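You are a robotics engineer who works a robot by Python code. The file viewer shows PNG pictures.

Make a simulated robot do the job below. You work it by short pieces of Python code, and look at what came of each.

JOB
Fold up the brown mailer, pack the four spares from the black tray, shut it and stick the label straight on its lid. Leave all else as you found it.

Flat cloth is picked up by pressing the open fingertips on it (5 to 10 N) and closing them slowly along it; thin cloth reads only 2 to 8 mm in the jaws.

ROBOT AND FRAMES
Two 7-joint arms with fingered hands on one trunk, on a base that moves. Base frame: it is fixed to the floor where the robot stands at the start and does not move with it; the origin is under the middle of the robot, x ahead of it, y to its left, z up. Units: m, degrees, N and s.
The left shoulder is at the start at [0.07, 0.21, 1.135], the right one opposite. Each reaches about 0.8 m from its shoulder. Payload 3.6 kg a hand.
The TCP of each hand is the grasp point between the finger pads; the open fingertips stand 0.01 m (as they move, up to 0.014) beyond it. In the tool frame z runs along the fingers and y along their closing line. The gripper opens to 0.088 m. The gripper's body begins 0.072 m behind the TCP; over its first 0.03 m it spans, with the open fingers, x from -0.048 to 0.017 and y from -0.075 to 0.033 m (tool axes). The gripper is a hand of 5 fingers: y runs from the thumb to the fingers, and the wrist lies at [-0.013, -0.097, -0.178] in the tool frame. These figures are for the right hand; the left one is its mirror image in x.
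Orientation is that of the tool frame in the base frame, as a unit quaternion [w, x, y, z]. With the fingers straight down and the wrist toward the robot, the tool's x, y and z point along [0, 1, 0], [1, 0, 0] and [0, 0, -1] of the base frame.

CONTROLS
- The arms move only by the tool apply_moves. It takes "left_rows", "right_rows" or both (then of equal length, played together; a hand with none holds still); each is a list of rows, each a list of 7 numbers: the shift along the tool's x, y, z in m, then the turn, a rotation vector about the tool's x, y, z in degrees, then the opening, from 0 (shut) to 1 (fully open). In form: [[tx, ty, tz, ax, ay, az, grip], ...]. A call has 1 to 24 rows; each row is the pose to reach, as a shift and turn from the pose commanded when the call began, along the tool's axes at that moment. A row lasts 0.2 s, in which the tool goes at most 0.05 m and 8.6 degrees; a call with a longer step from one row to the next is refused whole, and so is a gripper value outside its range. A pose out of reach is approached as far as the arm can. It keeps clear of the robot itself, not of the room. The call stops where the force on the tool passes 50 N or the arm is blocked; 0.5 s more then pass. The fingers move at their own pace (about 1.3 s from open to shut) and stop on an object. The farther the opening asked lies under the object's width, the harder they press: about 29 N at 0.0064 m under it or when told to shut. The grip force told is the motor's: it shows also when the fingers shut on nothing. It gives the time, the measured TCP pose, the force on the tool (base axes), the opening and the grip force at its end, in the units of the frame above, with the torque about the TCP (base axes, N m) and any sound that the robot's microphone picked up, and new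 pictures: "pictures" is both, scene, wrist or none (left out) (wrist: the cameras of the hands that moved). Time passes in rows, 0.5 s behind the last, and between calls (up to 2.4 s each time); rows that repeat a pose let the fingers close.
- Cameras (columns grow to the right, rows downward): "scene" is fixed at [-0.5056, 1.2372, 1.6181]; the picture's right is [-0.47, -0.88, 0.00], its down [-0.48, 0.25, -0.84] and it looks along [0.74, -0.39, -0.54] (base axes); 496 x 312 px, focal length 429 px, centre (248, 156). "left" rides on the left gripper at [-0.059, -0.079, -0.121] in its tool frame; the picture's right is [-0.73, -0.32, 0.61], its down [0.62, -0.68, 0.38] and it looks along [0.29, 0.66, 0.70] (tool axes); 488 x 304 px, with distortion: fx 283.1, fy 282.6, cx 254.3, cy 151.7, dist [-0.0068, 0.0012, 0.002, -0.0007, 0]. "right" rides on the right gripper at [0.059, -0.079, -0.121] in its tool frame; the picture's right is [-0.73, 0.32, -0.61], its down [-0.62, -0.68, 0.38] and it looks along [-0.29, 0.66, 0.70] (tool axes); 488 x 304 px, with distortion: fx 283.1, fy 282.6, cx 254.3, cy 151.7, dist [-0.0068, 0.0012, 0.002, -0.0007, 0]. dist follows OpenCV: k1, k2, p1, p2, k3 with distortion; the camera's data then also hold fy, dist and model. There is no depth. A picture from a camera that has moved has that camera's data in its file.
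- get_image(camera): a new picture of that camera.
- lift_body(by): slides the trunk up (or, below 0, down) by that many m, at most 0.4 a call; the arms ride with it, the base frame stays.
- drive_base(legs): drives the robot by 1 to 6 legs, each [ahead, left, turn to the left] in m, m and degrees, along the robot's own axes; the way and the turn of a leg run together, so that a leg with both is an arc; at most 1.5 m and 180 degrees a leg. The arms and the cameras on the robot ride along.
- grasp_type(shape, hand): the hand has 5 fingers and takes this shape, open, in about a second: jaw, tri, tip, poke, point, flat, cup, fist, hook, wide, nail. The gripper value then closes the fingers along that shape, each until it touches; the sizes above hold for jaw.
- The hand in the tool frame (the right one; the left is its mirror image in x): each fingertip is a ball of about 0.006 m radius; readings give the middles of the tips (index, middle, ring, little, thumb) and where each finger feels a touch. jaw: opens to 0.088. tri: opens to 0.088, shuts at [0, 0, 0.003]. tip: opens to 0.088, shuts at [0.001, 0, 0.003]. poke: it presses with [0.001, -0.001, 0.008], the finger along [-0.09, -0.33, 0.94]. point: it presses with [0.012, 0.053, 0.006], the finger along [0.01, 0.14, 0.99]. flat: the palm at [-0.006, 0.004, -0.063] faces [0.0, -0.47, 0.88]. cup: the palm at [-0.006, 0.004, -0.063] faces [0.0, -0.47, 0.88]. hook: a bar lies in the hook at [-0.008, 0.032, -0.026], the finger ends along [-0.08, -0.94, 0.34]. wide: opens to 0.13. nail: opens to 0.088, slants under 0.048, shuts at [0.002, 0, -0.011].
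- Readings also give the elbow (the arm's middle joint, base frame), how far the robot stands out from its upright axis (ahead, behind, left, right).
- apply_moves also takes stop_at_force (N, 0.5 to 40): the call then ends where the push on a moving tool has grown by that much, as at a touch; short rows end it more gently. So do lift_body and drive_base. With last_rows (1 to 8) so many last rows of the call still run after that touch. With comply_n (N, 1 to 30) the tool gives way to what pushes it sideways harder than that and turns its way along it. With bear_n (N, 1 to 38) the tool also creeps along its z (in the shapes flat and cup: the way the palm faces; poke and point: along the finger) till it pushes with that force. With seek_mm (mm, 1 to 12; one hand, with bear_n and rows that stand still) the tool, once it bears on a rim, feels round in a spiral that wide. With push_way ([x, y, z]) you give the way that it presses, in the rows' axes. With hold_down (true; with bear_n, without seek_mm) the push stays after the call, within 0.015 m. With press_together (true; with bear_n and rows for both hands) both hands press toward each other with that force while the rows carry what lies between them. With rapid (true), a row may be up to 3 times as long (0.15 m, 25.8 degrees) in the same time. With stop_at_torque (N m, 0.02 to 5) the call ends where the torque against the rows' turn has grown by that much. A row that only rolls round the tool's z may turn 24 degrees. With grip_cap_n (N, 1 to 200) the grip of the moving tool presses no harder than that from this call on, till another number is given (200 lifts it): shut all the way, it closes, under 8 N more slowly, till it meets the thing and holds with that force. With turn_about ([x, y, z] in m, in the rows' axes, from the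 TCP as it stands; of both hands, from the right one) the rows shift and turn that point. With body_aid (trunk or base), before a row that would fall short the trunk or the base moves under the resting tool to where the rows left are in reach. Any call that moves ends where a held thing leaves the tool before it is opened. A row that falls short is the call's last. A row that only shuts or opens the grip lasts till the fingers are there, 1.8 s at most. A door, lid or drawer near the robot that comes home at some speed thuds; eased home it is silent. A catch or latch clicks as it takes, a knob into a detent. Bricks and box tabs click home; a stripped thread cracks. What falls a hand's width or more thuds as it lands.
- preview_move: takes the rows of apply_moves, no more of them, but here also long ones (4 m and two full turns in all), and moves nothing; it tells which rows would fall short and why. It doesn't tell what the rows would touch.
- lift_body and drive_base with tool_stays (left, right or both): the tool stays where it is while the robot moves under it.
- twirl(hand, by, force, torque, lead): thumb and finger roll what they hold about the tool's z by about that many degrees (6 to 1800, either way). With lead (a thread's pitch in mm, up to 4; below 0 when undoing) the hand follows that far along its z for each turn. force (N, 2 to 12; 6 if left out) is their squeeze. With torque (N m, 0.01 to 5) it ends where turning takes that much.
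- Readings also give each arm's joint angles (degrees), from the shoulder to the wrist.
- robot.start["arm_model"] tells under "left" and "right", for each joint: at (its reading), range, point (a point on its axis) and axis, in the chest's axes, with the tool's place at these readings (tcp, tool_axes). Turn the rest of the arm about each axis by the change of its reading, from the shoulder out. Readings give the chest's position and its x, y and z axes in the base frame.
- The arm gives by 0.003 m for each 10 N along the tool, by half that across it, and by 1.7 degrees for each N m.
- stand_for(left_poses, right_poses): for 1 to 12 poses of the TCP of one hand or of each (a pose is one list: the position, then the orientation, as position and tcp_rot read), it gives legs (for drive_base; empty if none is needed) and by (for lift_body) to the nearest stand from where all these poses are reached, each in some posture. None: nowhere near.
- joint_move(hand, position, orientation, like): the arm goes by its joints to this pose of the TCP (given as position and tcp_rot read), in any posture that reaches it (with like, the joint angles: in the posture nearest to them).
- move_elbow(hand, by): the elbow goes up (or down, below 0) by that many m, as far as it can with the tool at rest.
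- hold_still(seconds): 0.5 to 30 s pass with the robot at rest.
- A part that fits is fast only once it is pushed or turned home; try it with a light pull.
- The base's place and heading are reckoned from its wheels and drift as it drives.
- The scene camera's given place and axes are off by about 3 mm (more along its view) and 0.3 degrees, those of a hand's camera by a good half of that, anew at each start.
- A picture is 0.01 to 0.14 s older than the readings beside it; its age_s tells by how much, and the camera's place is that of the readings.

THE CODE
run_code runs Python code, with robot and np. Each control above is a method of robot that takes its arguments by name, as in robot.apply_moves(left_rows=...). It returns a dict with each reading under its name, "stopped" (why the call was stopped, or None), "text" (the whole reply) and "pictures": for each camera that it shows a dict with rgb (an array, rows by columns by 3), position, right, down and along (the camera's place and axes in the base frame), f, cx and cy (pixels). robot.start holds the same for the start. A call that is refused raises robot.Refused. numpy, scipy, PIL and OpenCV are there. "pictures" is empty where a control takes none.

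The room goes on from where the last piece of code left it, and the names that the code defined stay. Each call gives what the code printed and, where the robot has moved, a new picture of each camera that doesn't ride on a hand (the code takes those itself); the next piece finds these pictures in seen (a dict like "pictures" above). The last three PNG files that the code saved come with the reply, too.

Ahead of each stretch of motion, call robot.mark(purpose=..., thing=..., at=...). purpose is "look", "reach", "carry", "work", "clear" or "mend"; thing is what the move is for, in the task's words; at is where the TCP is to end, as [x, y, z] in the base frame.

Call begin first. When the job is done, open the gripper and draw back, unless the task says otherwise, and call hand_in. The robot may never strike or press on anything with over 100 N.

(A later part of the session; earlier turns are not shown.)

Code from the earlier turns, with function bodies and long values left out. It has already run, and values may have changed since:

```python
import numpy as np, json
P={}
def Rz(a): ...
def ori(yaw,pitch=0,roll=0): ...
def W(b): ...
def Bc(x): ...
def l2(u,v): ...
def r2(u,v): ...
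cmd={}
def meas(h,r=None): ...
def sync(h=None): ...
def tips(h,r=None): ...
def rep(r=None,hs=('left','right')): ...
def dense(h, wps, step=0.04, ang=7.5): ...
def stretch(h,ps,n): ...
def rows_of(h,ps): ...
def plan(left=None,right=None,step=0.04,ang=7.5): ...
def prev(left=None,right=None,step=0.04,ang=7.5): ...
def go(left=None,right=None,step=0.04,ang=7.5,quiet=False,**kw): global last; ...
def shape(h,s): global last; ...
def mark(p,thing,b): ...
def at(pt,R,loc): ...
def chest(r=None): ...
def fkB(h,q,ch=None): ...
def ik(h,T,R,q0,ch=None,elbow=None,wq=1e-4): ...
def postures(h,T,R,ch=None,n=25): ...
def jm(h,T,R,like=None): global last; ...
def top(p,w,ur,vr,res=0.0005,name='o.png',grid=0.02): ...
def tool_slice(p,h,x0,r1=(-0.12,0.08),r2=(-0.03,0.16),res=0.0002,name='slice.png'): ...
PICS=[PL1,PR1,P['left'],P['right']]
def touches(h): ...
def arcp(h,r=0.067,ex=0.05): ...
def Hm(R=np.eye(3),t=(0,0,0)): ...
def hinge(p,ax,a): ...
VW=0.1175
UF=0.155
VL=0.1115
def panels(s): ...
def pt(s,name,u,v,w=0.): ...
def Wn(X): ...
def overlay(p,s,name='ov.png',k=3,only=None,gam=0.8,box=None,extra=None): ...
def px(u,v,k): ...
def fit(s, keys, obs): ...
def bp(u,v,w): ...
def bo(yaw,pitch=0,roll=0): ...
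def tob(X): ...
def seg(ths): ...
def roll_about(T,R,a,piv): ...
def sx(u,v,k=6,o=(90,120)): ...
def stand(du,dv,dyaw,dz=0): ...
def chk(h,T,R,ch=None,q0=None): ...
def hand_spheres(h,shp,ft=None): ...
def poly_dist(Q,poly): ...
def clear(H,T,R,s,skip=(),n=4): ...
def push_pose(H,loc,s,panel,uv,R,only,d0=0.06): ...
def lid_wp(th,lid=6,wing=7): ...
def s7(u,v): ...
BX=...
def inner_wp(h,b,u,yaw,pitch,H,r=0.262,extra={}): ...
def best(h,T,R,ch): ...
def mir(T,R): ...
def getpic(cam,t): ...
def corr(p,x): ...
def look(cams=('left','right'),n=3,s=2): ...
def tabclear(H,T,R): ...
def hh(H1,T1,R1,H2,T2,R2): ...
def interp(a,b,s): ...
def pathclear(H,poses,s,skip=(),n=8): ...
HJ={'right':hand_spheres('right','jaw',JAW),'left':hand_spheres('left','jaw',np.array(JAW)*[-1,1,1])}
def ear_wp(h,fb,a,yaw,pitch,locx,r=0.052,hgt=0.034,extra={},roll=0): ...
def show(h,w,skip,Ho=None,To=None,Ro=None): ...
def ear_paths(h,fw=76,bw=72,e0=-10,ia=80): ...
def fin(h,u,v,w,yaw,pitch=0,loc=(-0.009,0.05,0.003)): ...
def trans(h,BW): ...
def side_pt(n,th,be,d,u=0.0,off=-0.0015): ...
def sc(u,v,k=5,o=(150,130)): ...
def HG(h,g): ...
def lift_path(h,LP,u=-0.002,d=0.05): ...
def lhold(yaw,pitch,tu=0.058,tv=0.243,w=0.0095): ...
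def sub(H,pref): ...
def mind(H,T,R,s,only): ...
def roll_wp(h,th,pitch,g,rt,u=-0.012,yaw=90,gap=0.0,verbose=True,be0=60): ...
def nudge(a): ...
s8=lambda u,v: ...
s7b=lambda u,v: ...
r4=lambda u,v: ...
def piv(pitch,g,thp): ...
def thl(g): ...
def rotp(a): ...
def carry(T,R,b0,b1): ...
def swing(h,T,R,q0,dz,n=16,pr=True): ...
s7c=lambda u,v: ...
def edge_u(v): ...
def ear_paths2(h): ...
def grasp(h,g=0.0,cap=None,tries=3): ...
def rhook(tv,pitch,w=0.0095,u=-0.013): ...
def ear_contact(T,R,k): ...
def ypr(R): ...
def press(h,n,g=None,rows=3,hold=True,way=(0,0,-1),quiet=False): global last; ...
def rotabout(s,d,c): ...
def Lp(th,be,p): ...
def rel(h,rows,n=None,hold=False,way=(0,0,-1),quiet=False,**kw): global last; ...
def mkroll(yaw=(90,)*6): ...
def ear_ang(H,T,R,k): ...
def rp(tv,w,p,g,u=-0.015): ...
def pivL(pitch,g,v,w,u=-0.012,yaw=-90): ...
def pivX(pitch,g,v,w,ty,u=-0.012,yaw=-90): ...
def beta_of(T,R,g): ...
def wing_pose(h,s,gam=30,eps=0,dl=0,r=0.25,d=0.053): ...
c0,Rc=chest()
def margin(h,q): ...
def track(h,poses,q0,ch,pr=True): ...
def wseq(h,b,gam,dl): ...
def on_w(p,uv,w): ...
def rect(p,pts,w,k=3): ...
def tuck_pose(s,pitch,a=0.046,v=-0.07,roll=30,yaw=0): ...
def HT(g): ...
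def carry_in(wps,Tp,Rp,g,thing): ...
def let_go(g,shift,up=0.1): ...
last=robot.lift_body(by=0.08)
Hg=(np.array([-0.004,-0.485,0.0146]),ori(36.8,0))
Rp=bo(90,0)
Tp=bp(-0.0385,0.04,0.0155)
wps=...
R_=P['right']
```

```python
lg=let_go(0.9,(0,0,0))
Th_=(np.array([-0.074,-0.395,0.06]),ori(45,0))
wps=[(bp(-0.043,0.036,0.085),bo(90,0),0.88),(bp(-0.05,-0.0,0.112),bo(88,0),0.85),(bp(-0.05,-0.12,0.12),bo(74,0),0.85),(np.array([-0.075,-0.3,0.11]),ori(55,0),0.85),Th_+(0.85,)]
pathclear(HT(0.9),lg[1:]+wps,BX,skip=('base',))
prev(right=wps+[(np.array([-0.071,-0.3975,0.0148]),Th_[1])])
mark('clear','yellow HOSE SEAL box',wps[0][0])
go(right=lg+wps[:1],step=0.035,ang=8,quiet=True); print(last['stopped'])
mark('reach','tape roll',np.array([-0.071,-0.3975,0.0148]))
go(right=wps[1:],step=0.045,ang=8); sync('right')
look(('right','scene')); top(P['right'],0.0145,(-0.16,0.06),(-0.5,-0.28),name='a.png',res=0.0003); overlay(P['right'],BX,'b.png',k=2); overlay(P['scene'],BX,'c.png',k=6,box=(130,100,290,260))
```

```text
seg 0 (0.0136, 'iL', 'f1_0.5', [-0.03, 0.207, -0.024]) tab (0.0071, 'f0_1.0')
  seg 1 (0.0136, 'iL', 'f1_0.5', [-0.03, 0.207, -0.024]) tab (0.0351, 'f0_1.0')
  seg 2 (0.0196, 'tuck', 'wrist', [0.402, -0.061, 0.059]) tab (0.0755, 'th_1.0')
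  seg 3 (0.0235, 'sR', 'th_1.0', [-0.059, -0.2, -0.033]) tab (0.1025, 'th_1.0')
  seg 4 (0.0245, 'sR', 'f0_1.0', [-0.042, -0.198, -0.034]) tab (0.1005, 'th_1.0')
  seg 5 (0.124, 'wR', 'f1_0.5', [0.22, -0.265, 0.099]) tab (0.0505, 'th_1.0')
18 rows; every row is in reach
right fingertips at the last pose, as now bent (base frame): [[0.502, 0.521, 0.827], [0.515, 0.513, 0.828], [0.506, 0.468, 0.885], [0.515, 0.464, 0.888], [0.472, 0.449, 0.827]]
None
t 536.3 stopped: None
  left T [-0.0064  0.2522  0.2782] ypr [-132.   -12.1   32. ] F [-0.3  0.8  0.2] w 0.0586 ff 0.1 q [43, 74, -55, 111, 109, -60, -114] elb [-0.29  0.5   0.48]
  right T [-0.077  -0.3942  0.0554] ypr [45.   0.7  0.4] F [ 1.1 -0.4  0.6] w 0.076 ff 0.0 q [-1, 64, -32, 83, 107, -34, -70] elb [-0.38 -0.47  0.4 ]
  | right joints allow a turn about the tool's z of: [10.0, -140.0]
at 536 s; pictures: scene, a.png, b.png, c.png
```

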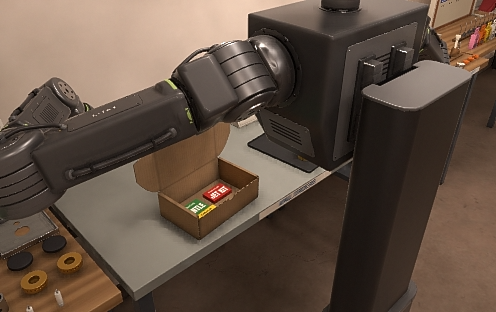

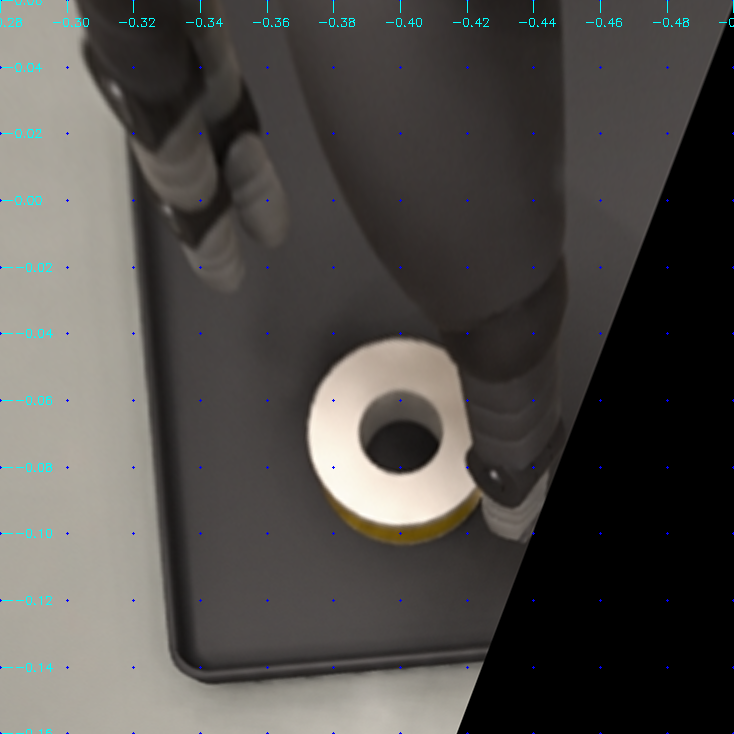

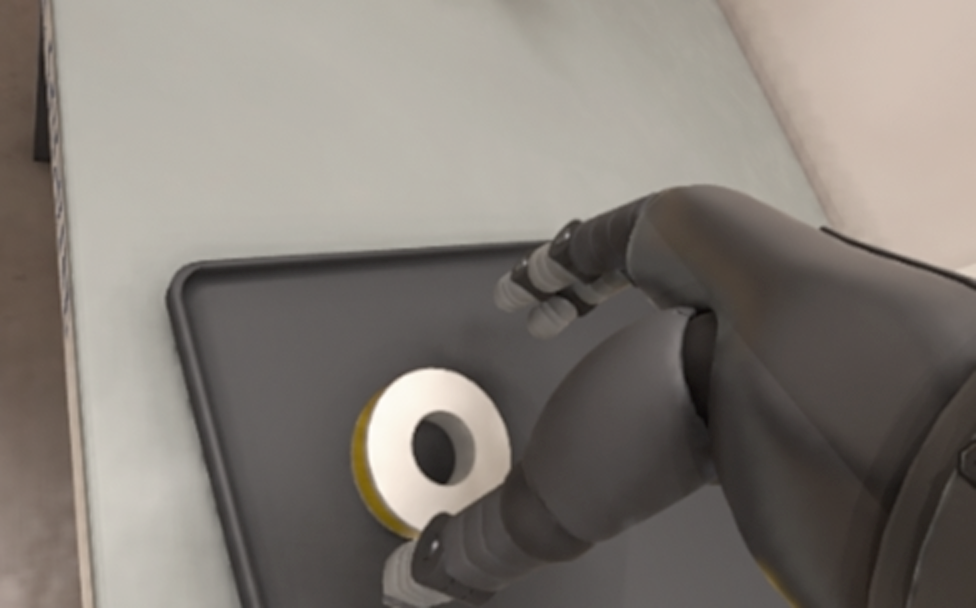

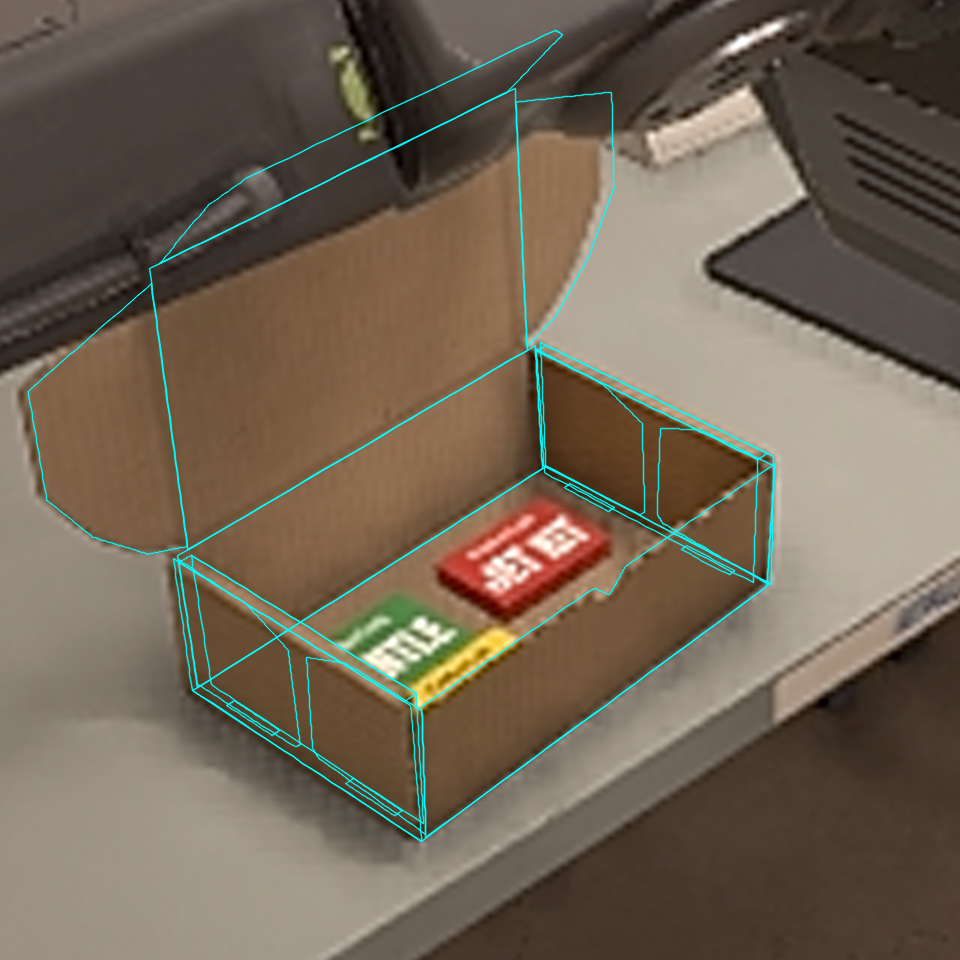

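```python
Tg=(np.array([-0.0695,-0.400,0.0148]),ori(45,0))
go(right=[(Tg[0]+[0,0,0.018],Tg[1],0.85,0.015),Tg+(0.85,0.006)],step=0.02,quiet=True,stop_at_force=3,grip_cap_n=12); rep(last,['right'])
r=grasp('right',0.45,12); print(meas('right')[0])
if r['right_finger_force']>8 and r['right_grip_width']>0.045:
    Tp=bp(-0.0345,-0.053,0.0145); Rp=bo(90,0)
    wps=[(cmd['right'][0]+[-0.001,0.003,0.03],cmd['right'][1]),(np.array([-0.07,-0.33,0.1]),ori(55,0)),(bp(-0.045,-0.19,0.12),bo(72,0)),(bp(-0.044,-0.07,0.112),bo(88,0)),(bp(-0.038,-0.053,0.085),bo(90,0))]
    pathclear(HT(0.65),wps[1:]+[(Tp,Rp)],BX,skip=('base',))
    carry_in(wps,Tp,Rp,0.45,'tape roll')
look(('right','scene')); overlay(P['scene'],BX,'c.png',k=6,box=(130,100,290,260)); overlay(P['right'],BX,'b.png',k=2)
```

```text
t 539.1 stopped: None
  right T [-0.0678 -0.4017  0.0146] ypr [44.9 -0.5 -0. ] F [-0.1 -0.3  2.2] w 0.076 ff 0.0 q [4, 56, -33, 71, 105, -37, -77] elb [-0.36 -0.45  0.37]
  | right_touch: [-, [-0.01, 0.0449, 0.0099], -, -, -]
  | right joints allow a turn about the tool's z of: [20.0, -120.0]
right width 0.0451 force 12.2 t 540.6 touch [[0.0069, 0.0268, 0.0036], [-0.0069, 0.0246, 0.0035], None, None, [0.0015, -0.0263, 0.0027]]
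[-0.06751146 -0.40119936  0.0144    ]
  seg 0 (0.042, 'sR', 'f0_1.0', [-0.041, -0.164, -0.036]) tab (0.0905, 'th_1.0')
  seg 1 (0.0195, 'sR', 'th_1.0', [-0.047, -0.2, -0.029]) tab (0.1025, 'th_1.0')
  seg 2 (0.0138, 'iR', 'th_1.0', [-0.041, -0.194, -0.02]) tab (0.0755, 'th_1.0')
  seg 3 (0.0072, 'iR', 'th_0.3', [-0.038, -0.211, -0.023]) tab (0.005, 'th_1.0')
None 0.0446 11.9
t 546.9 stopped: stopped in row 4 (right hand): the force on the tool changed by as much as was asked; the commanded pose now lies on the row's line, as far along as the tool got
  right T [-0.0707 -0.0524  0.0121] ypr [95.  -0.2  0.6] F [-1.  -0.2  0.5] w 0.0447 ff 12.0 q [25, 26, -58, 78, 71, -55, -68] elb [-0.26 -0.32  0.29]
  | right_touch: [[0.0071, 0.0258, 0.003], [-0.0053, 0.0238, 0.0028], -, -, [0.0, -0.0261, 0.0027]]
  | right joints allow a turn about the tool's z of: [100.0, -140.0]
  | stopped in row 4 (right hand): the force on the tool changed by as much as was asked; the commanded pose now lies on the row's line, as far along as the tool got
at 547 s; pictures: scene, scene.png, c.png, b.png
```

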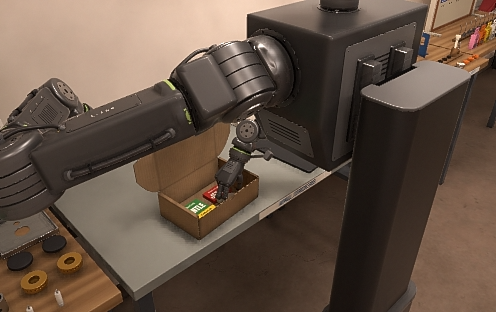

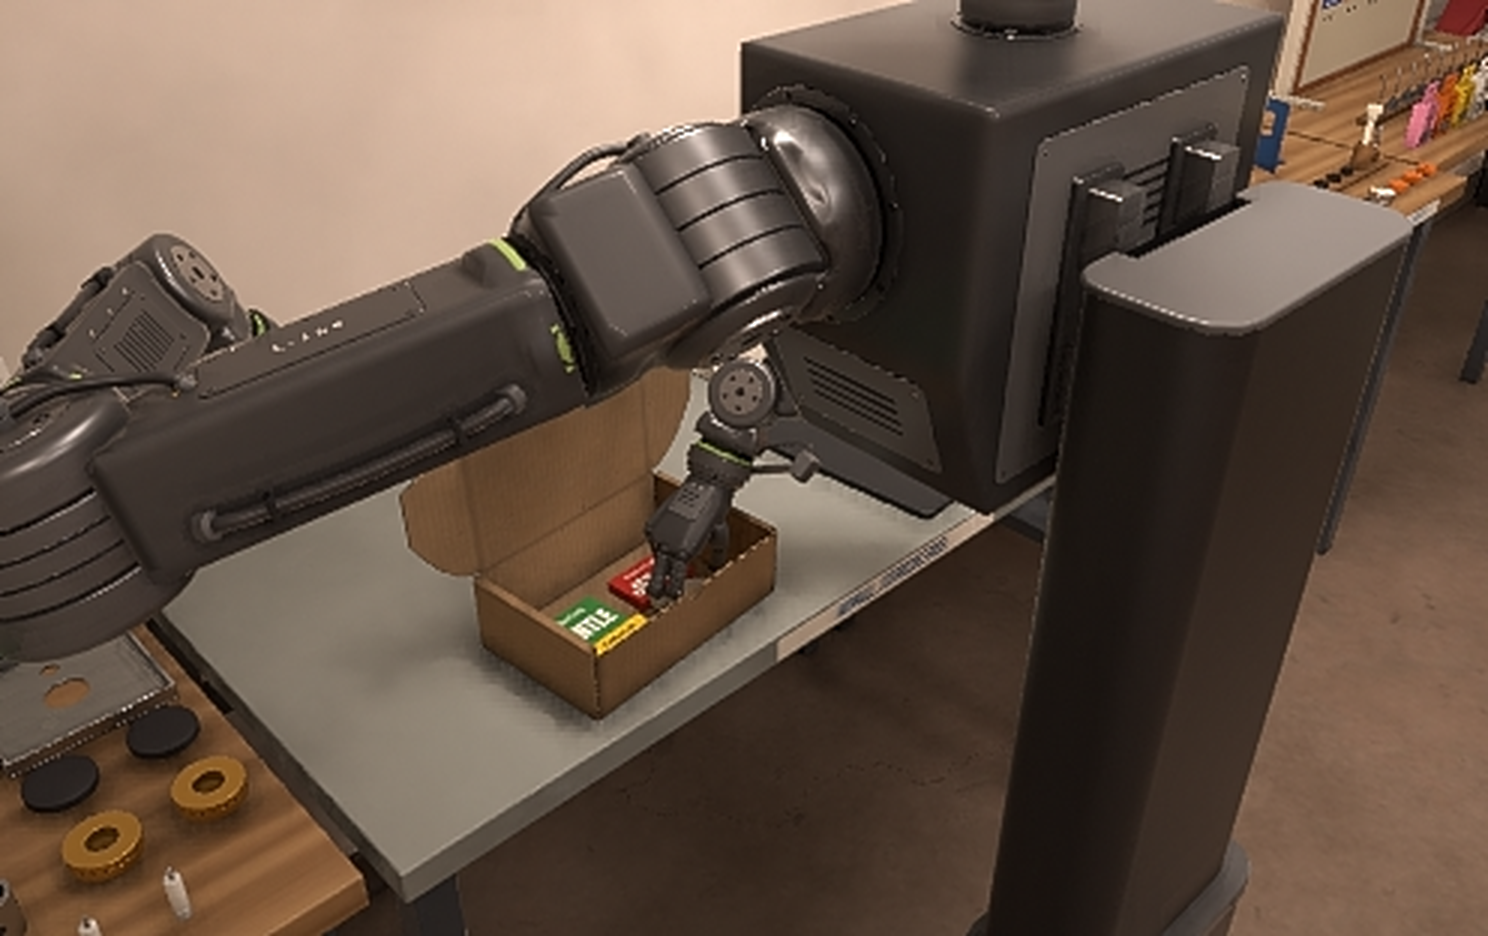

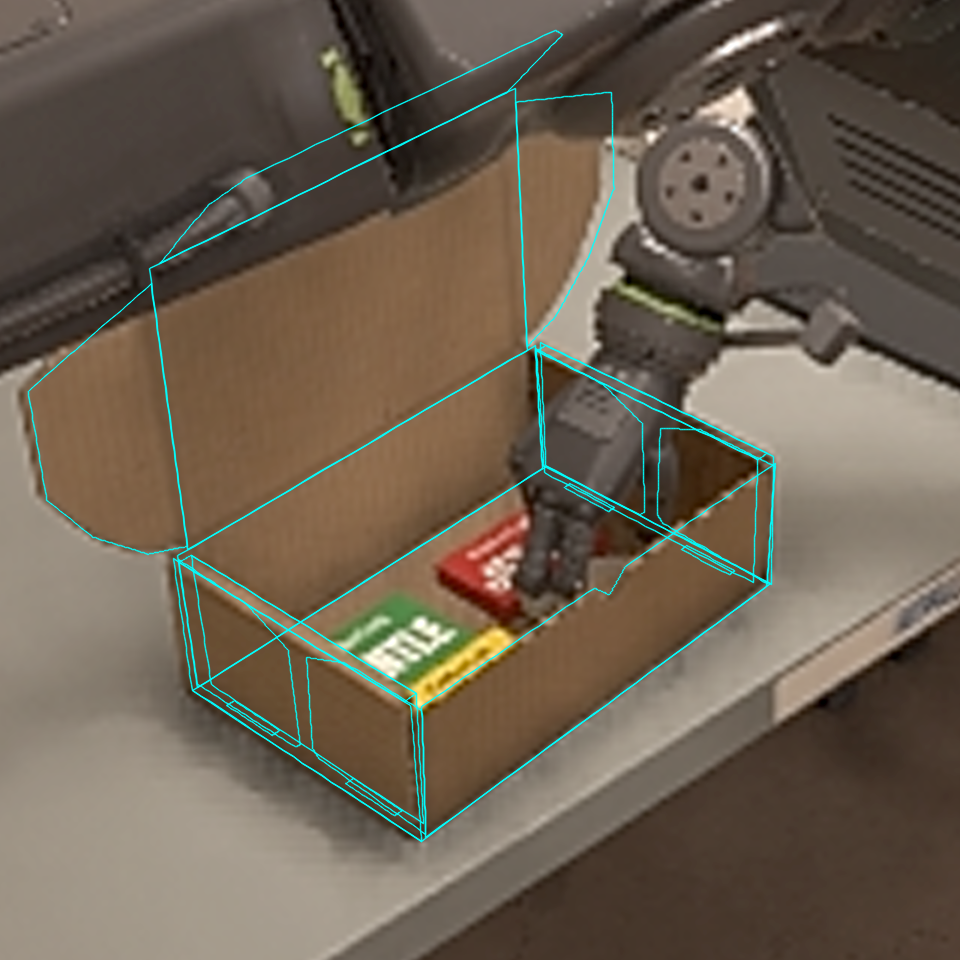

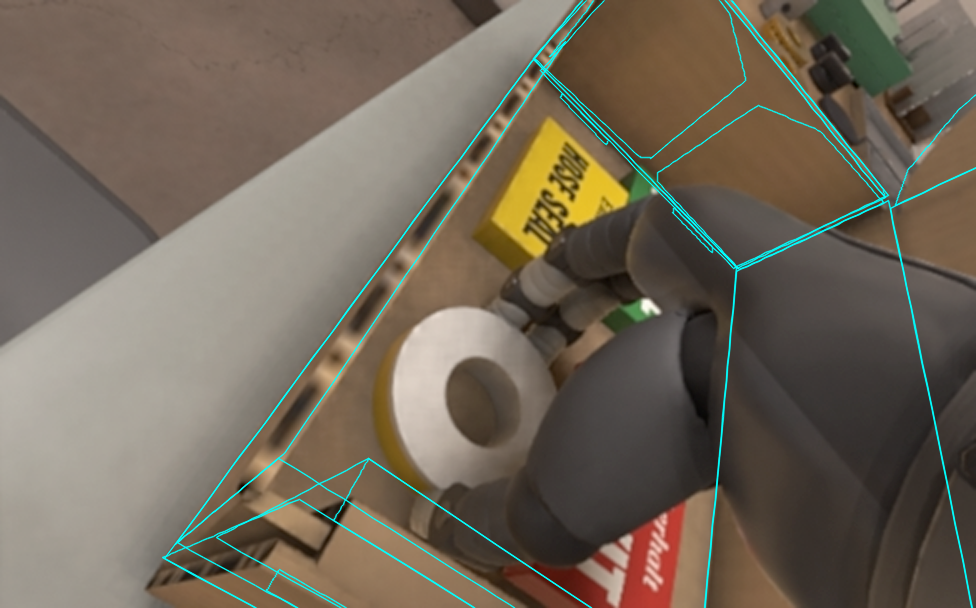

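```python
BX.update(tuck=38,lid=0,back=89,wL=0,wR=0)
def side_clear(H,T,R,s,k):
    # signed distance of spheres to the panel's faces (only spheres over the panel)
    M,poly=panels(s)[k]; X=T+H[0]@R.T; Q=(X-M[:3,3])@M[:3,:3]; ins=poly_dist(Q[:,:2],poly)<0.003
    th=np.array([n.startswith('th') for n in H[2]]); fg=np.array([n.startswith('f') and not n.startswith('fl') for n in H[2]])
    dt=np.where(ins&th,-(Q[:,2]+0.003)-H[1],9); df=np.where(ins&fg,Q[:,2]-H[1],9); i,j=dt.argmin(),df.argmin()
    return dt[i],df[j],(H[2][i],Q[i,:2].round(3).tolist()),(H[2][j],Q[j,:2].round(3).tolist())
def fork(h,s,gam,eps,dl,g,r=0.25,d=0.055):
    # thumb tip on the wing's outer face at (r,d)
    k='wL' if h=='left' else 'wR'; sg=1 if h=='left' else -1
    T,R=wing_pose(h,s,gam,eps,dl,r,d); M=panels(s)[k][0]; H=HG(h,g)
    p=(M@np.array([r,sg*(VL+d),-0.003-0.006,1.]))[:3]; ti=[i for i,n in enumerate(H[2]) if n=='th_1.0'][0]
    return at(p,R,H[0][ti]),R
for gam,dl in ((35,15),(35,10),(40,10)):
  for eps in (25,32):
    for g in (0.15,0.25,0.35):
        T,R=fork('left',BX,gam,eps,dl,g); a=side_clear(HG('left',g),T,R,BX,'wL')
        print(gam,dl,eps,g,'th %.4f f %.4f'%a[:2],a[2],a[3],[x[:3] for x in clear(HG('left',g),T,R,BX,skip=('wL',),n=1)],best('left',T,R,(c0,Rc)))
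```

```text
35 15 25 0.15 th -0.0055 f -0.0004 ('th_0.8', [0.265, 0.178]) ('f2_1.0', [0.26, 0.136]) [(0.014, 'lid', 'f3_1.0')] 21 [46, 54, -68, 93, -76, 60, 47]
35 15 25 0.25 th -0.0066 f 0.0067 ('th_0.8', [0.265, 0.178]) ('f2_1.0', [0.258, 0.131]) [(0.0142, 'lid', 'f3_1.0')] 21 [46, 54, -68, 94, -76, 59, 47]
35 15 25 0.35 th -0.0076 f 0.0137 ('th_0.8', [0.265, 0.177]) ('f2_1.0', [0.256, 0.127]) [(0.0175, 'lid', 'f3_1.0')] 22 [46, 54, -68, 95, -77, 59, 48]
35 15 32 0.15 th -0.0070 f -0.0042 ('th_0.8', [0.265, 0.178]) ('f2_1.0', [0.26, 0.135]) [(0.0111, 'lid', 'f3_1.0')] 26 [45, 55, -67, 96, -79, 54, 55]
35 15 32 0.25 th -0.0109 f 0.0022 ('th_0.7', [0.273, 0.182]) ('f2_1.0', [0.258, 0.129]) [(0.0089, 'lid', 'f3_1.0')] 27 [45, 55, -67, 97, -80, 54, 56]
35 15 32 0.35 th -0.0123 f 0.0086 ('th_0.7', [0.273, 0.182]) ('f2_1.0', [0.256, 0.123]) [(0.0109, 'lid', 'f3_1.0')] 27 [44, 55, -67, 98, -80, 54, 57]
35 10 25 0.15 th -0.0040 f 0.0004 ('th_0.8', [0.265, 0.179]) ('f2_1.0', [0.262, 0.137]) [(0.0156, 'lid', 'f3_1.0')] 15 [47, 52, -68, 88, -70, 65, 42]
35 10 25 0.25 th -0.0051 f 0.0078 ('th_0.8', [0.265, 0.178]) ('f2_1.0', [0.26, 0.133]) [(0.0159, 'lid', 'f3_1.0')] 16 [47, 52, -67, 89, -71, 65, 43]
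35 10 25 0.35 th -0.0061 f 0.0152 ('th_0.8', [0.265, 0.178]) ('f2_1.0', [0.259, 0.128]) [(0.0191, 'lid', 'f3_1.0')] 16 [47, 53, -67, 90, -71, 64, 43]
35 10 32 0.15 th -0.0054 f -0.0033 ('th_0.8', [0.265, 0.179]) ('f2_1.0', [0.262, 0.136]) [(0.0128, 'lid', 'f3_1.0')] 21 [46, 54, -67, 92, -73, 59, 49]
35 10 32 0.25 th -0.0065 f 0.0035 ('th_0.8', [0.265, 0.178]) ('f2_1.0', [0.26, 0.13]) [(0.0107, 'lid', 'f3_1.0')] 22 [45, 54, -67, 93, -73, 59, 50]
35 10 32 0.35 th -0.0075 f 0.0103 ('th_0.8', [0.265, 0.178]) ('f2_1.0', [0.259, 0.125]) [(0.0127, 'lid', 'f3_1.0')] 22 [45, 54, -67, 94, -74, 58, 51]
40 10 25 0.15 th -0.0045 f 0.0008 ('th_0.8', [0.264, 0.18]) ('f2_1.0', [0.263, 0.138]) [(0.0181, 'lid', 'f3_1.0')] 17 [44, 53, -65, 88, -67, 63, 36]
40 10 25 0.25 th -0.0056 f 0.0082 ('th_0.8', [0.264, 0.18]) ('f2_1.0', [0.262, 0.134]) [(0.0182, 'lid', 'f3_1.0')] 18 [44, 53, -64, 89, -68, 63, 37]
40 10 25 0.35 th -0.0066 f 0.0156 ('th_0.8', [0.264, 0.179]) ('f2_1.0', [0.261, 0.129]) [(0.021, 'lid', 'f3_1.0')] 19 [43, 54, -64, 90, -68, 62, 37]
40 10 32 0.15 th -0.0061 f -0.0027 ('th_0.8', [0.264, 0.18]) ('f2_1.0', [0.263, 0.137]) [(0.0151, 'lid', 'f3_1.0')] 24 [42, 55, -64, 92, -69, 56, 43]
40 10 32 0.25 th -0.0072 f 0.0040 ('th_0.8', [0.264, 0.179]) ('f2_1.0', [0.262, 0.131]) [(0.0132, 'lid', 'f3_1.0')] 25 [42, 55, -64, 93, -70, 56, 44]
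40 10 32 0.35 th -0.0081 f 0.0108 ('th_0.8', [0.264, 0.179]) ('f2_1.0', [0.261, 0.126]) [(0.0147, 'lid', 'f3_1.0')] 25 [41, 55, -64, 94, -70, 55, 45]
at 547 s; pictures: none, as the robot has not moved
```

```python
GAM,DL=36,11
def fork2(h,s,eps,r=0.25,d=0.053,gam=GAM,dl=DL):
    k='wL' if h=='left' else 'wR'; n=panels(s)[k][0][:3,2]
    T0,R=wing_pose(h,s,gam,eps,dl,r,d); res=None
    for g in np.arange(0.45,-0.01,-0.025):
        T=T0.copy()
        for i in range(3): a=side_clear(HG(h,g),T,R,s,k); T=T+n*(a[0]+0.001)
        a=side_clear(HG(h,g),T,R,s,k)
        if a[1]<-0.0015: return T,R,round(float(g),3)
    return T0,R,0.0
def wing_path(h,b):
    k='wL' if h=='left' else 'wR'; out=[]
    for w,e in ((0,27),(15,27),(30,26),(45,22),(60,14),(75,6)):
        s=dict(b,**{k:w}); out.append(fork2(h,s,e))
    for w,e in ((88,-1),(100,-6)): out.append(wing_pose(h,dict(b,**{k:w}),GAM,e,DL)+(0.0,))
    return out
def wing_approach(h,b,p0,g=0.62):
    k='wL' if h=='left' else 'wR'; sg=1 if h=='left' else -1; M=panels(b)[k][0]; n=M[:3,2]
    T,R,_=p0; a=side_clear(HG(h,g),T,R,b,k); T1=T+n*(a[0]-a[1])/2
    dirn=np.cos(np.radians(42))*M[:3,0]+np.sin(np.radians(42))*sg*M[:3,1]
    return [(T1+dirn*0.075,R,g),(T1+dirn*0.035,R,g),(T1,R,g)]
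WP={h:wing_path(h,BX) for h in ('left','right')}; WA={h:wing_approach(h,BX,WP[h][0]) for h in WP}
LD={h:[wing_pose(h,dict(BX,wL=100,wR=100,back=90,lid=ph),GAM,-6,DL)+(0.0,) for ph in (8,16,24,32,40,47)] for h in WP}
for h in WP:
    print(h); k='wL' if h=='left' else 'wR'
    pathclear(HG(h,0.62),WA[h],BX)
    for (T,R,g),w in zip(WP[h],(0,15,30,45,60,75,88,100)):
        s=dict(BX,wL=w,wR=w); print(' ',w,g,tob(T).round(3),[x[:3] for x in clear(HG(h,g),T,R,s,skip=(k,),n=2)])
    for (T,R,g),ph in zip(LD[h],(8,16,24,32,40,47)):
        s=dict(BX,wL=100,wR=100,lid=ph,back=90); print('  lid',ph,tob(T).round(3),[x[:3] for x in clear(HG(h,g),T,R,s,skip=(k,),n=3)])
print(hh(HG('left',0),*LD['left'][-1][:2],HG('right',0),*LD['right'][-1][:2]))
prev(left=WA['left']+WP['left']+LD['left'])
```

```text
left
  seg 0 (0.0162, 'wL', 'f2_1.0', [0.284, 0.153, 0.022]) tab (0.1849, 'f0_1.0')
  seg 1 (0.0119, 'wL', 'th_0.8', [0.268, 0.192, -0.02]) tab (0.1589, 'f0_1.0')
  0 0.125 [0.078 0.166 0.178] [(0.0194, 'lid', 'f3_1.0'), (0.0334, 'tuck', 'f3_0.9')]
  15 0.125 [0.064 0.163 0.178] [(0.0194, 'lid', 'f3_1.0'), (0.0329, 'tuck', 'f3_0.8')]
  30 0.125 [0.051 0.157 0.178] [(0.0196, 'lid', 'f3_1.0'), (0.0321, 'tuck', 'f3_0.6')]
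  45 0.125 [0.041 0.149 0.179] [(0.0199, 'lid', 'f3_1.0'), (0.0303, 'tuck', 'f3_0.1')]
  60 0.05 [0.033 0.138 0.179] [(0.0224, 'lid', 'f3_1.0'), (0.0291, 'tuck', 'palm')]
  75 -0.0 [0.028 0.127 0.179] [(0.0242, 'lid', 'f3_1.0'), (0.0292, 'tuck', 'palm')]
  88 0.0 [0.026 0.114 0.179] [(0.025, 'lid', 'f3_1.0'), (0.0289, 'tuck', 'palm')]
  100 0.0 [0.026 0.103 0.179] [(0.0233, 'lid', 'f3_1.0'), (0.026, 'tuck', 'palm')]
  lid 8 [0.01  0.103 0.169] [(0.0233, 'lid', 'f3_1.0'), (0.026, 'tuck', 'palm'), (0.0746, 'sL', 'f0_1.0')]
  lid 16 [-0.001  0.103  0.159] [(0.0233, 'lid', 'f3_1.0'), (0.026, 'tuck', 'palm'), (0.0646, 'sL', 'f0_1.0')]
  lid 24 [-0.012  0.103  0.147] [(0.0233, 'lid', 'f3_1.0'), (0.026, 'tuck', 'palm'), (0.0534, 'sL', 'f0_1.0')]
  lid 32 [-0.02   0.103  0.134] [(0.0233, 'lid', 'f3_1.0'), (0.026, 'tuck', 'palm'), (0.0412, 'sL', 'f0_1.0')]
  lid 40 [-0.027  0.103  0.12 ] [(0.0233, 'lid', 'f3_1.0'), (0.026, 'tuck', 'palm'), (0.0285, 'sL', 'f0_1.0')]
  lid 47 [-0.031  0.103  0.107] [(0.0148, 'sL', 'th_0.8'), (0.0173, 'front', 'th_0.3'), (0.0176, 'oL', 'th_0.3')]
right
  seg 0 (0.0162, 'wR', 'f2_1.0', [0.284, -0.153, 0.022]) tab (0.1849, 'f0_1.0')
  seg 1 (0.0119, 'wR', 'th_0.8', [0.268, -0.192, -0.02]) tab (0.1589, 'f0_1.0')
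  0 0.125 [ 0.078 -0.166  0.178] [(0.0194, 'lid', 'f3_1.0'), (0.0334, 'tuck', 'f3_0.9')]
  15 0.125 [ 0.064 -0.163  0.178] [(0.0194, 'lid', 'f3_1.0'), (0.0329, 'tuck', 'f3_0.8')]
  30 0.125 [ 0.051 -0.157  0.178] [(0.0196, 'lid', 'f3_1.0'), (0.0321, 'tuck', 'f3_0.6')]
  45 0.125 [ 0.041 -0.149  0.179] [(0.0199, 'lid', 'f3_1.0'), (0.0303, 'tuck', 'f3_0.1')]
  60 0.05 [ 0.033 -0.138  0.179] [(0.0224, 'lid', 'f3_1.0'), (0.0291, 'tuck', 'palm')]
  75 -0.0 [ 0.028 -0.127  0.179] [(0.0242, 'lid', 'f3_1.0'), (0.0292, 'tuck', 'palm')]
  88 0.0 [ 0.026 -0.114  0.179] [(0.025, 'lid', 'f3_1.0'), (0.0289, 'tuck', 'palm')]
  100 0.0 [ 0.026 -0.103  0.179] [(0.0233, 'lid', 'f3_1.0'), (0.026, 'tuck', 'palm')]
  lid 8 [ 0.01  -0.103  0.169] [(0.0233, 'lid', 'f3_1.0'), (0.026, 'tuck', 'palm'), (0.0746, 'sR', 'f0_1.0')]
  lid 16 [-0.001 -0.103  0.159] [(0.0233, 'lid', 'f3_1.0'), (0.026, 'tuck', 'palm'), (0.0646, 'sR', 'f0_1.0')]
  lid 24 [-0.012 -0.103  0.147] [(0.0233, 'lid', 'f3_1.0'), (0.026, 'tuck', 'palm'), (0.0534, 'sR', 'f0_1.0')]
  lid 32 [-0.02  -0.103  0.134] [(0.0233, 'lid', 'f3_1.0'), (0.026, 'tuck', 'palm'), (0.0412, 'sR', 'f0_1.0')]
  lid 40 [-0.027 -0.103  0.12 ] [(0.0233, 'lid', 'f3_1.0'), (0.026, 'tuck', 'palm'), (0.0285, 'sR', 'f0_1.0')]
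  lid 47 [-0.031 -0.103  0.107] [(0.0148, 'sR', 'th_0.8'), (0.0173, 'front', 'th_0.3'), (0.0176, 'oR', 'th_0.3')]
(0.1073, 'f1_0.0', 'f1_0.0')
27 rows; every row is in reach
left fingertips at the last pose, as now bent (base frame): [[0.366, 0.932, 0.923], [0.367, 0.934, 0.937], [0.366, 0.933, 0.952], [0.358, 0.93, 0.965], [0.323, 0.993, 0.926]]
at 547 s; pictures: scene
```

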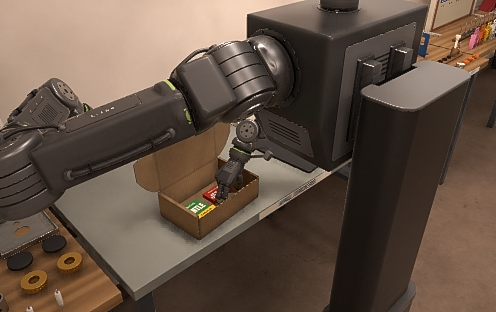

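```python
lg=let_go(0.72,(0,0.002,0))
print(WA['right'][0][0],ypr(WA['right'][0][1]),WA['left'][0][0],ypr(WA['left'][0][1]))
Rr=[(bp(-0.038,-0.05,0.08),bo(90,0),0.7),(bp(-0.045,-0.085,0.125),bo(94,-1,-3),0.66),(bp(-0.02,-0.19,0.19),ori(118,-5,-18),0.62),(WA['right'][0][0]+[-0.035,-0.012,0.0],ori(145,-9,-32),0.62),WA['right'][0]]
pathclear(HT(0.7),lg[1:]+Rr,BX,skip=('base',))
prev(right=Rr+WA['right'][1:]+WP['right']+LD['right'])
o_=track('right',[p[:2] for p in Rr+WA['right'][1:]+WP['right'][::2]+LD['right'][::2]],last['right_joint angles'],(c0,Rc))
```

```text
[ 0.05417137 -0.20462201  0.2336597 ] [157.35990011  -9.90498213 -35.54102316] [0.0165258  0.22566877 0.2336597 ] [-147.35990011   -9.90498213   35.54102316]
  seg 0 (0.0084, 'iR', 'th_0.3', [-0.036, -0.22, -0.024]) tab (0.0048, 'th_1.0')
  seg 1 (0.0094, 'iR', 'th_0.6', [-0.036, -0.21, -0.021]) tab (0.0328, 'th_1.0')
  seg 2 (0.0107, 'iR', 'th_1.0', [-0.04, -0.192, -0.014]) tab (0.0705, 'th_1.0')
  seg 3 (0.0321, 'sR', 'th_1.0', [-0.043, -0.198, -0.042]) tab (0.115, 'f0_1.0')
  seg 4 (0.0616, 'wR', 'f1_1.0', [0.304, -0.194, 0.06]) tab (0.176, 'f0_1.0')
  seg 5 (0.0361, 'wR', 'f1_1.0', [0.304, -0.19, 0.03]) tab (0.2161, 'f0_1.0')
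38 rows; every row is in reach
right fingertips at the last pose, as now bent (base frame): [[0.415, 0.798, 0.921], [0.417, 0.797, 0.936], [0.366, 0.757, 0.955], [0.363, 0.756, 0.966], [0.424, 0.74, 0.927]]
     [26, 30, -57, 93, 69, -61, -57] 0.0 [-0.26 -0.35  0.31] T [-0.075 -0.049  0.08 ]
     [27, 38, -55, 104, 71, -65, -57] 0.0 [-0.27 -0.38  0.33] T [-0.079 -0.085  0.125]
     [29, 54, -46, 108, 87, -69, -89] 0.0 [-0.29 -0.45  0.39] T [-0.045 -0.187  0.19 ]
     [41, 51, -47, 92, 102, -80, -129] 0.0 [-0.25 -0.44  0.41] T [ 0.019 -0.217  0.234]
     [60, 47, -70, 76, 115, -80, -148] 0.0 [-0.2  -0.42  0.44] T [ 0.054 -0.205  0.234]
     [58, 44, -72, 75, 114, -76, -148] 0.0 [-0.19 -0.41  0.43] T [ 0.051 -0.178  0.204]
     [56, 41, -73, 74, 112, -73, -148] 0.0 [-0.19 -0.39  0.42] T [ 0.049 -0.155  0.178]
     [56, 40, -73, 73, 112, -73, -148] 0.0 [-0.19 -0.39  0.42] T [ 0.05  -0.155  0.178]
     [49, 52, -73, 99, 97, -46, -110] 0.0 [-0.24 -0.44  0.42] T [ 0.023 -0.148  0.178]
     [39, 52, -67, 111, 65, -41, -71] 0.0 [-0.26 -0.44  0.4 ] T [ 0.003 -0.131  0.179]
     [31, 46, -60, 117, 40, -49, -45] 0.0 [-0.27 -0.42  0.36] T [-0.006 -0.108  0.179]
     [17, 43, -55, 121, 15, -48, -34] 0.0 [-0.31 -0.4   0.32] T [-0.022 -0.098  0.169]
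     [-4, 38, -45, 119, -14, -29, -33] 0.0 [-0.4  -0.38  0.3 ] T [-0.044 -0.1    0.147]
     [-23, 20, -25, 106, -27, 2, -48] 0.0 [-0.49 -0.3   0.27] T [-0.059 -0.101  0.12 ]
at 547 s; pictures: scene
```

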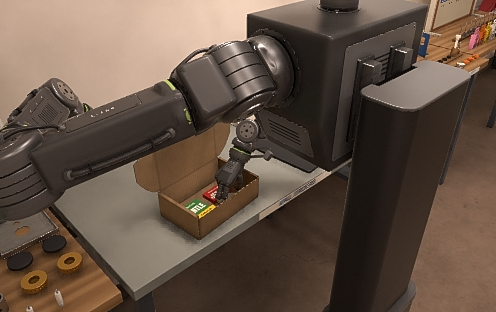

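```python
HV={h:(WA[h][0][0],Rz(6 if h=='left' else -6)@WA[h][0][1],0.62) for h in WA}
print(clear(HJ['right'],*HV['right'][:2],BX,n=2))
mark('clear','tape roll',Rr[0][0])
go(right=lg+Rr[:1],step=0.03,ang=8,quiet=True); print(last['stopped'])
look(('right',)); overlay(P['right'],BX,'a.png',k=2,only=['base'])
mark('reach','mailer lid wings',HV['right'][0]); sync('left')
go(right=Rr[1:4]+[HV['right']],left=[HV['left']],step=0.035,ang=7.5,grip_cap_n=200)
shape('right','jaw'); sync()
look(('left','right','scene')); overlay(P['right'],BX,'b.png',k=2); overlay(P['left'],BX,'c.png',k=2); overlay(PICS[-4],BX,'a.png',k=2,only=['base'])
```

```text
[(0.0385, 'wR', 'f1_1.0', [0.303, -0.177, 0.037]), (0.0555, 'tuck', 'f3_1.0', [0.349, -0.167, 0.009])]
None
t 552.0 stopped: None
  left T [0.0168 0.2243 0.236 ] ypr [-141.2   -9.6   35.4] F [-0.6  0.3  0. ] w 0.0531 ff 0.0 q [42, 63, -56, 99, 111, -65, -130] elb [-0.26  0.47  0.44]
  right T [ 0.0539 -0.2064  0.2349] ypr [151.3 -10.4 -35.6] F [-0.6  0.8  0. ] w 0.056 ff 0.1 q [54, 50, -63, 82, 111, -77, -141] elb [-0.21 -0.43  0.44]
  | left joints allow a turn about the tool's z of: [160.0, -160.0]
  | right joints allow a turn about the tool's z of: [150.0, -70.0]
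right jaw [[0.0054, 0.0461, 0.0033], [-0.0084, 0.0493, 0.0037], [-0.0228, 0.0428, 0.0015], [-0.0359, 0.0385, -0.011], [0.0004, -0.0498, 0.0011]]
at 553 s; pictures: scene, b.png, c.png, a.png
```

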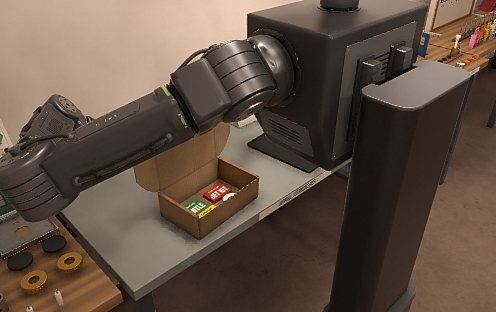

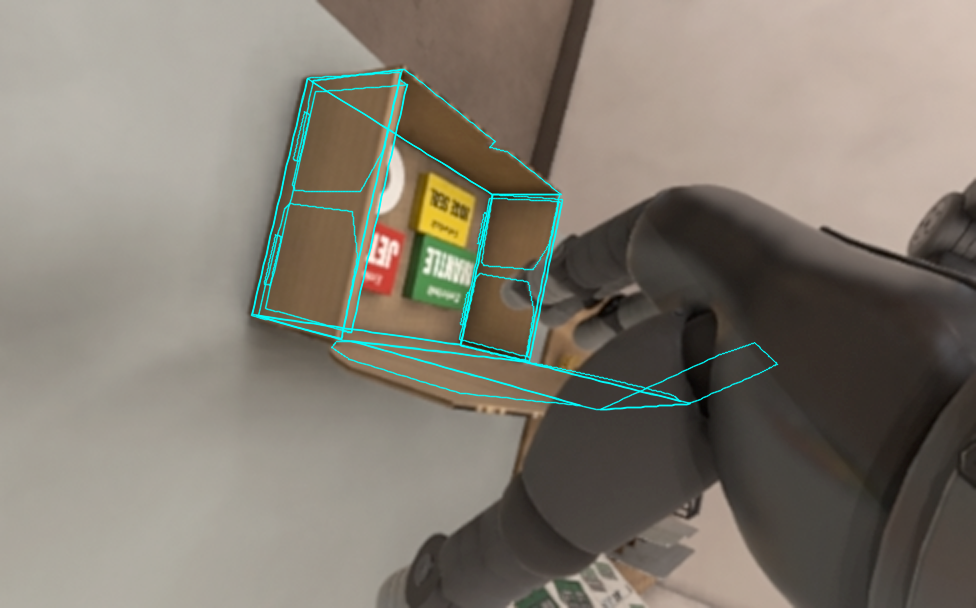

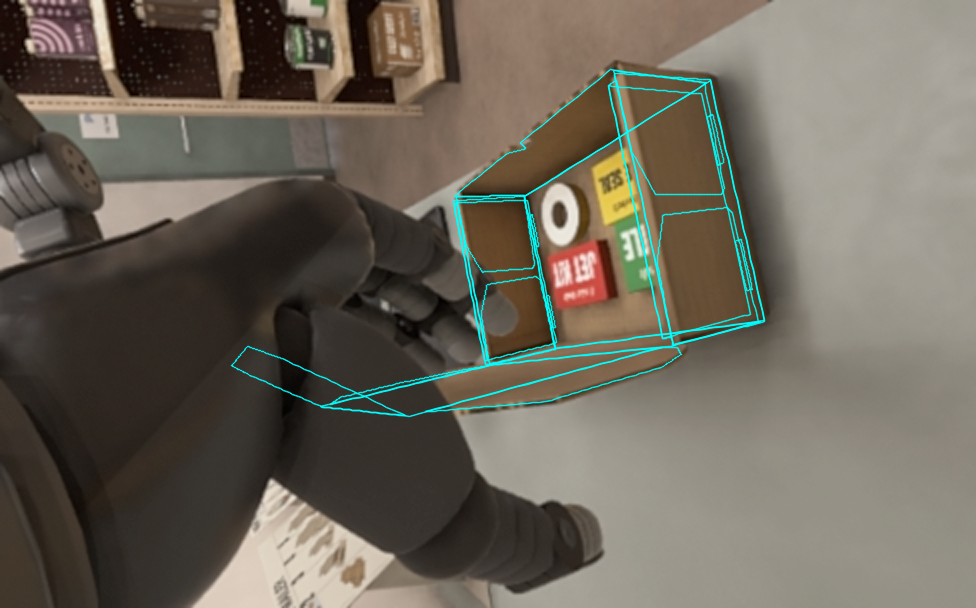

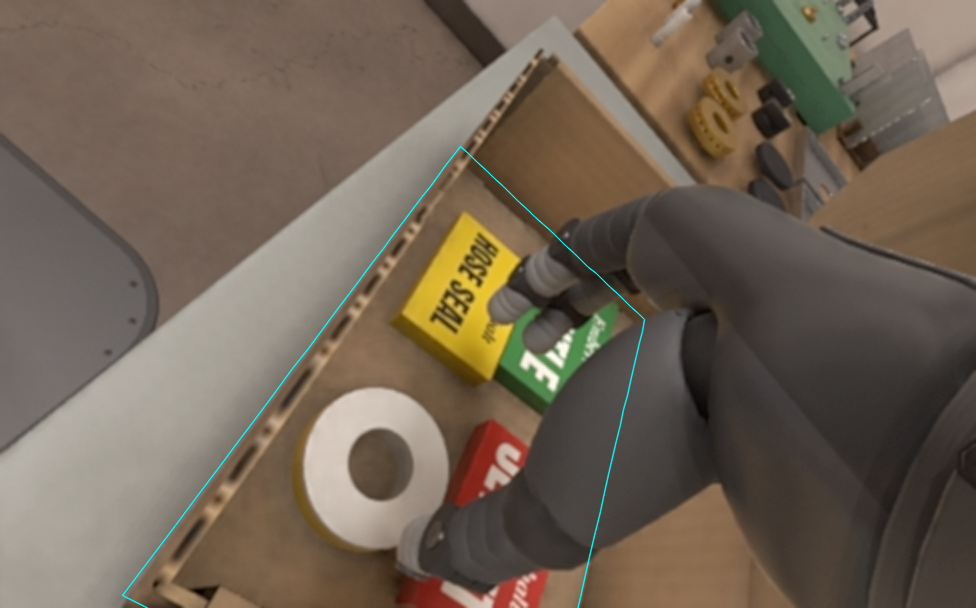

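```python
L_,R_=P['left'],P['right']
obs=[(L_,px(556,403,2),'wL',(0.221,0.1795,-0.003)),(L_,px(465,414,2),'wL',(0.221,0.1795,-0.003),(0.277,0.1795,-0.003)),(R_,px(455,408,2),'wR',(0.221,-0.1795,-0.003)),(R_,px(535,416,2),'wR',(0.221,-0.1795,-0.003),(0.277,-0.1795,-0.003)),
(L_,px(766,322,2),'base',(0.078,0.122,-0.003)),(L_,px(712,77,2),'base',(-0.078,0.122,-0.003)),(R_,px(251,316,2),'base',(0.078,-0.122,-0.003)),(R_,px(305,77,2),'base',(-0.078,-0.122,-0.003)),
(L_,px(615,63,2),'front',(-UF,VW,-0.003)),(R_,px(403,66,2),'front',(-UF,-VW,-0.003))]
s2=fit(BX,['u','v','yaw','lid','front'],obs)
overlay(P['right'],s2,'b.png',k=4,box=(110,20,310,220)); overlay(P['left'],s2,'c.png',k=4,box=(200,20,400,220))
```

```text
{'u': -0.0381, 'v': 0.0045, 'yaw': 5.577, 'lid': 2.5952, 'front': 84.7694} res [ 53.9 -16.1   1.9 -53.1 -18.1  -1.5   2.9   0.7   1.4   2.6  -2.4   2.7
  -2.5   3.1  -3.    0.4   0.3   0. ]
at 553 s; pictures: b.png, c.png
```

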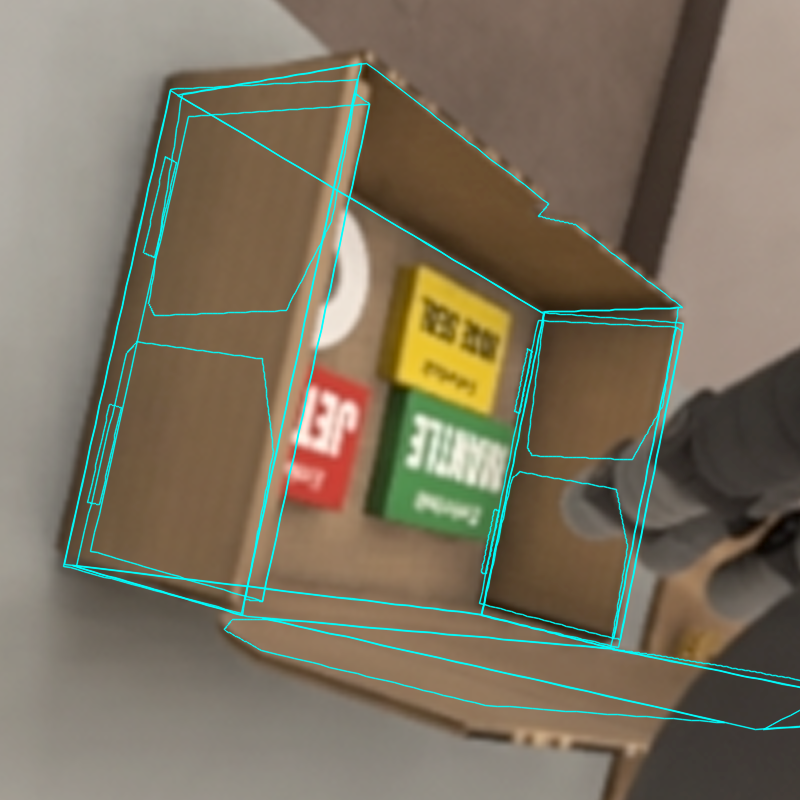

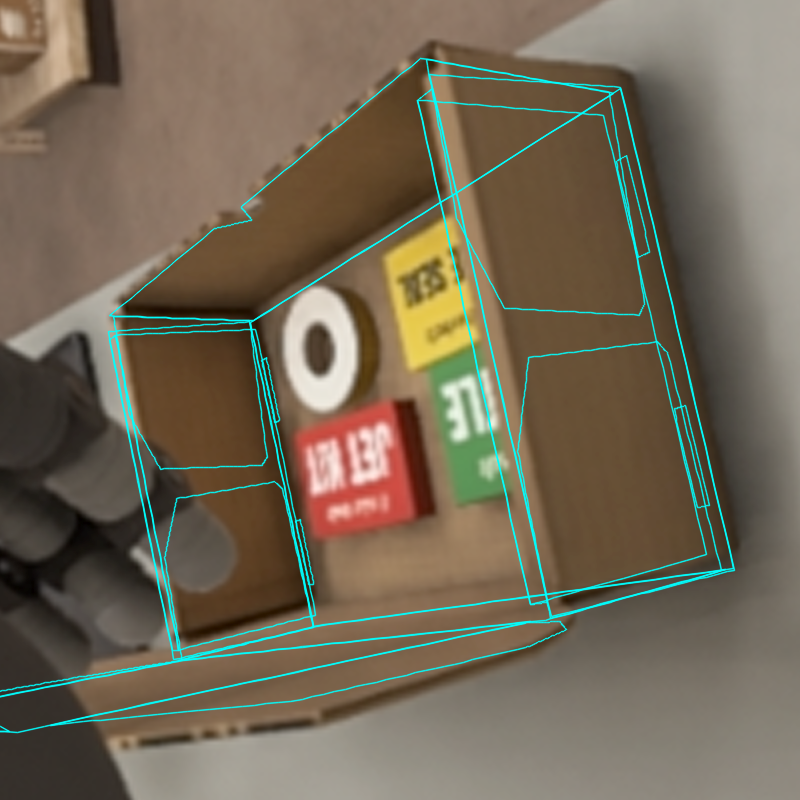

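```python
obs[:4]=[(L_,px(558,401,2),'wL',(0.277,0.1795,-0.003)),(L_,px(465,414,2),'wL',(0.298,VL,-0.003),(0.277,0.1795,-0.003)),(R_,px(453,407,2),'wR',(0.277,-0.1795,-0.003)),(R_,px(535,417,2),'wR',(0.298,-VL,-0.003),(0.277,-0.1795,-0.003))]
s2=fit(BX,['u','v','yaw','lid','front'],obs)
overlay(P['right'],s2,'b.png',k=4,box=(110,20,310,220)); overlay(P['left'],s2,'c.png',k=4,box=(200,20,400,220))
```

```text
{'u': -0.0418, 'v': 0.0048, 'yaw': 5.6911, 'lid': -0.4923, 'front': 87.5865} res [-4.2  2.4  0.1  3.3  0.9 -1.6  2.8 -2.4  1.1 -0.6 -1.2  0.2 -1.6  0.8
 -3.   0.   0.8  0.6]
at 553 s; pictures: b.png, c.png
```

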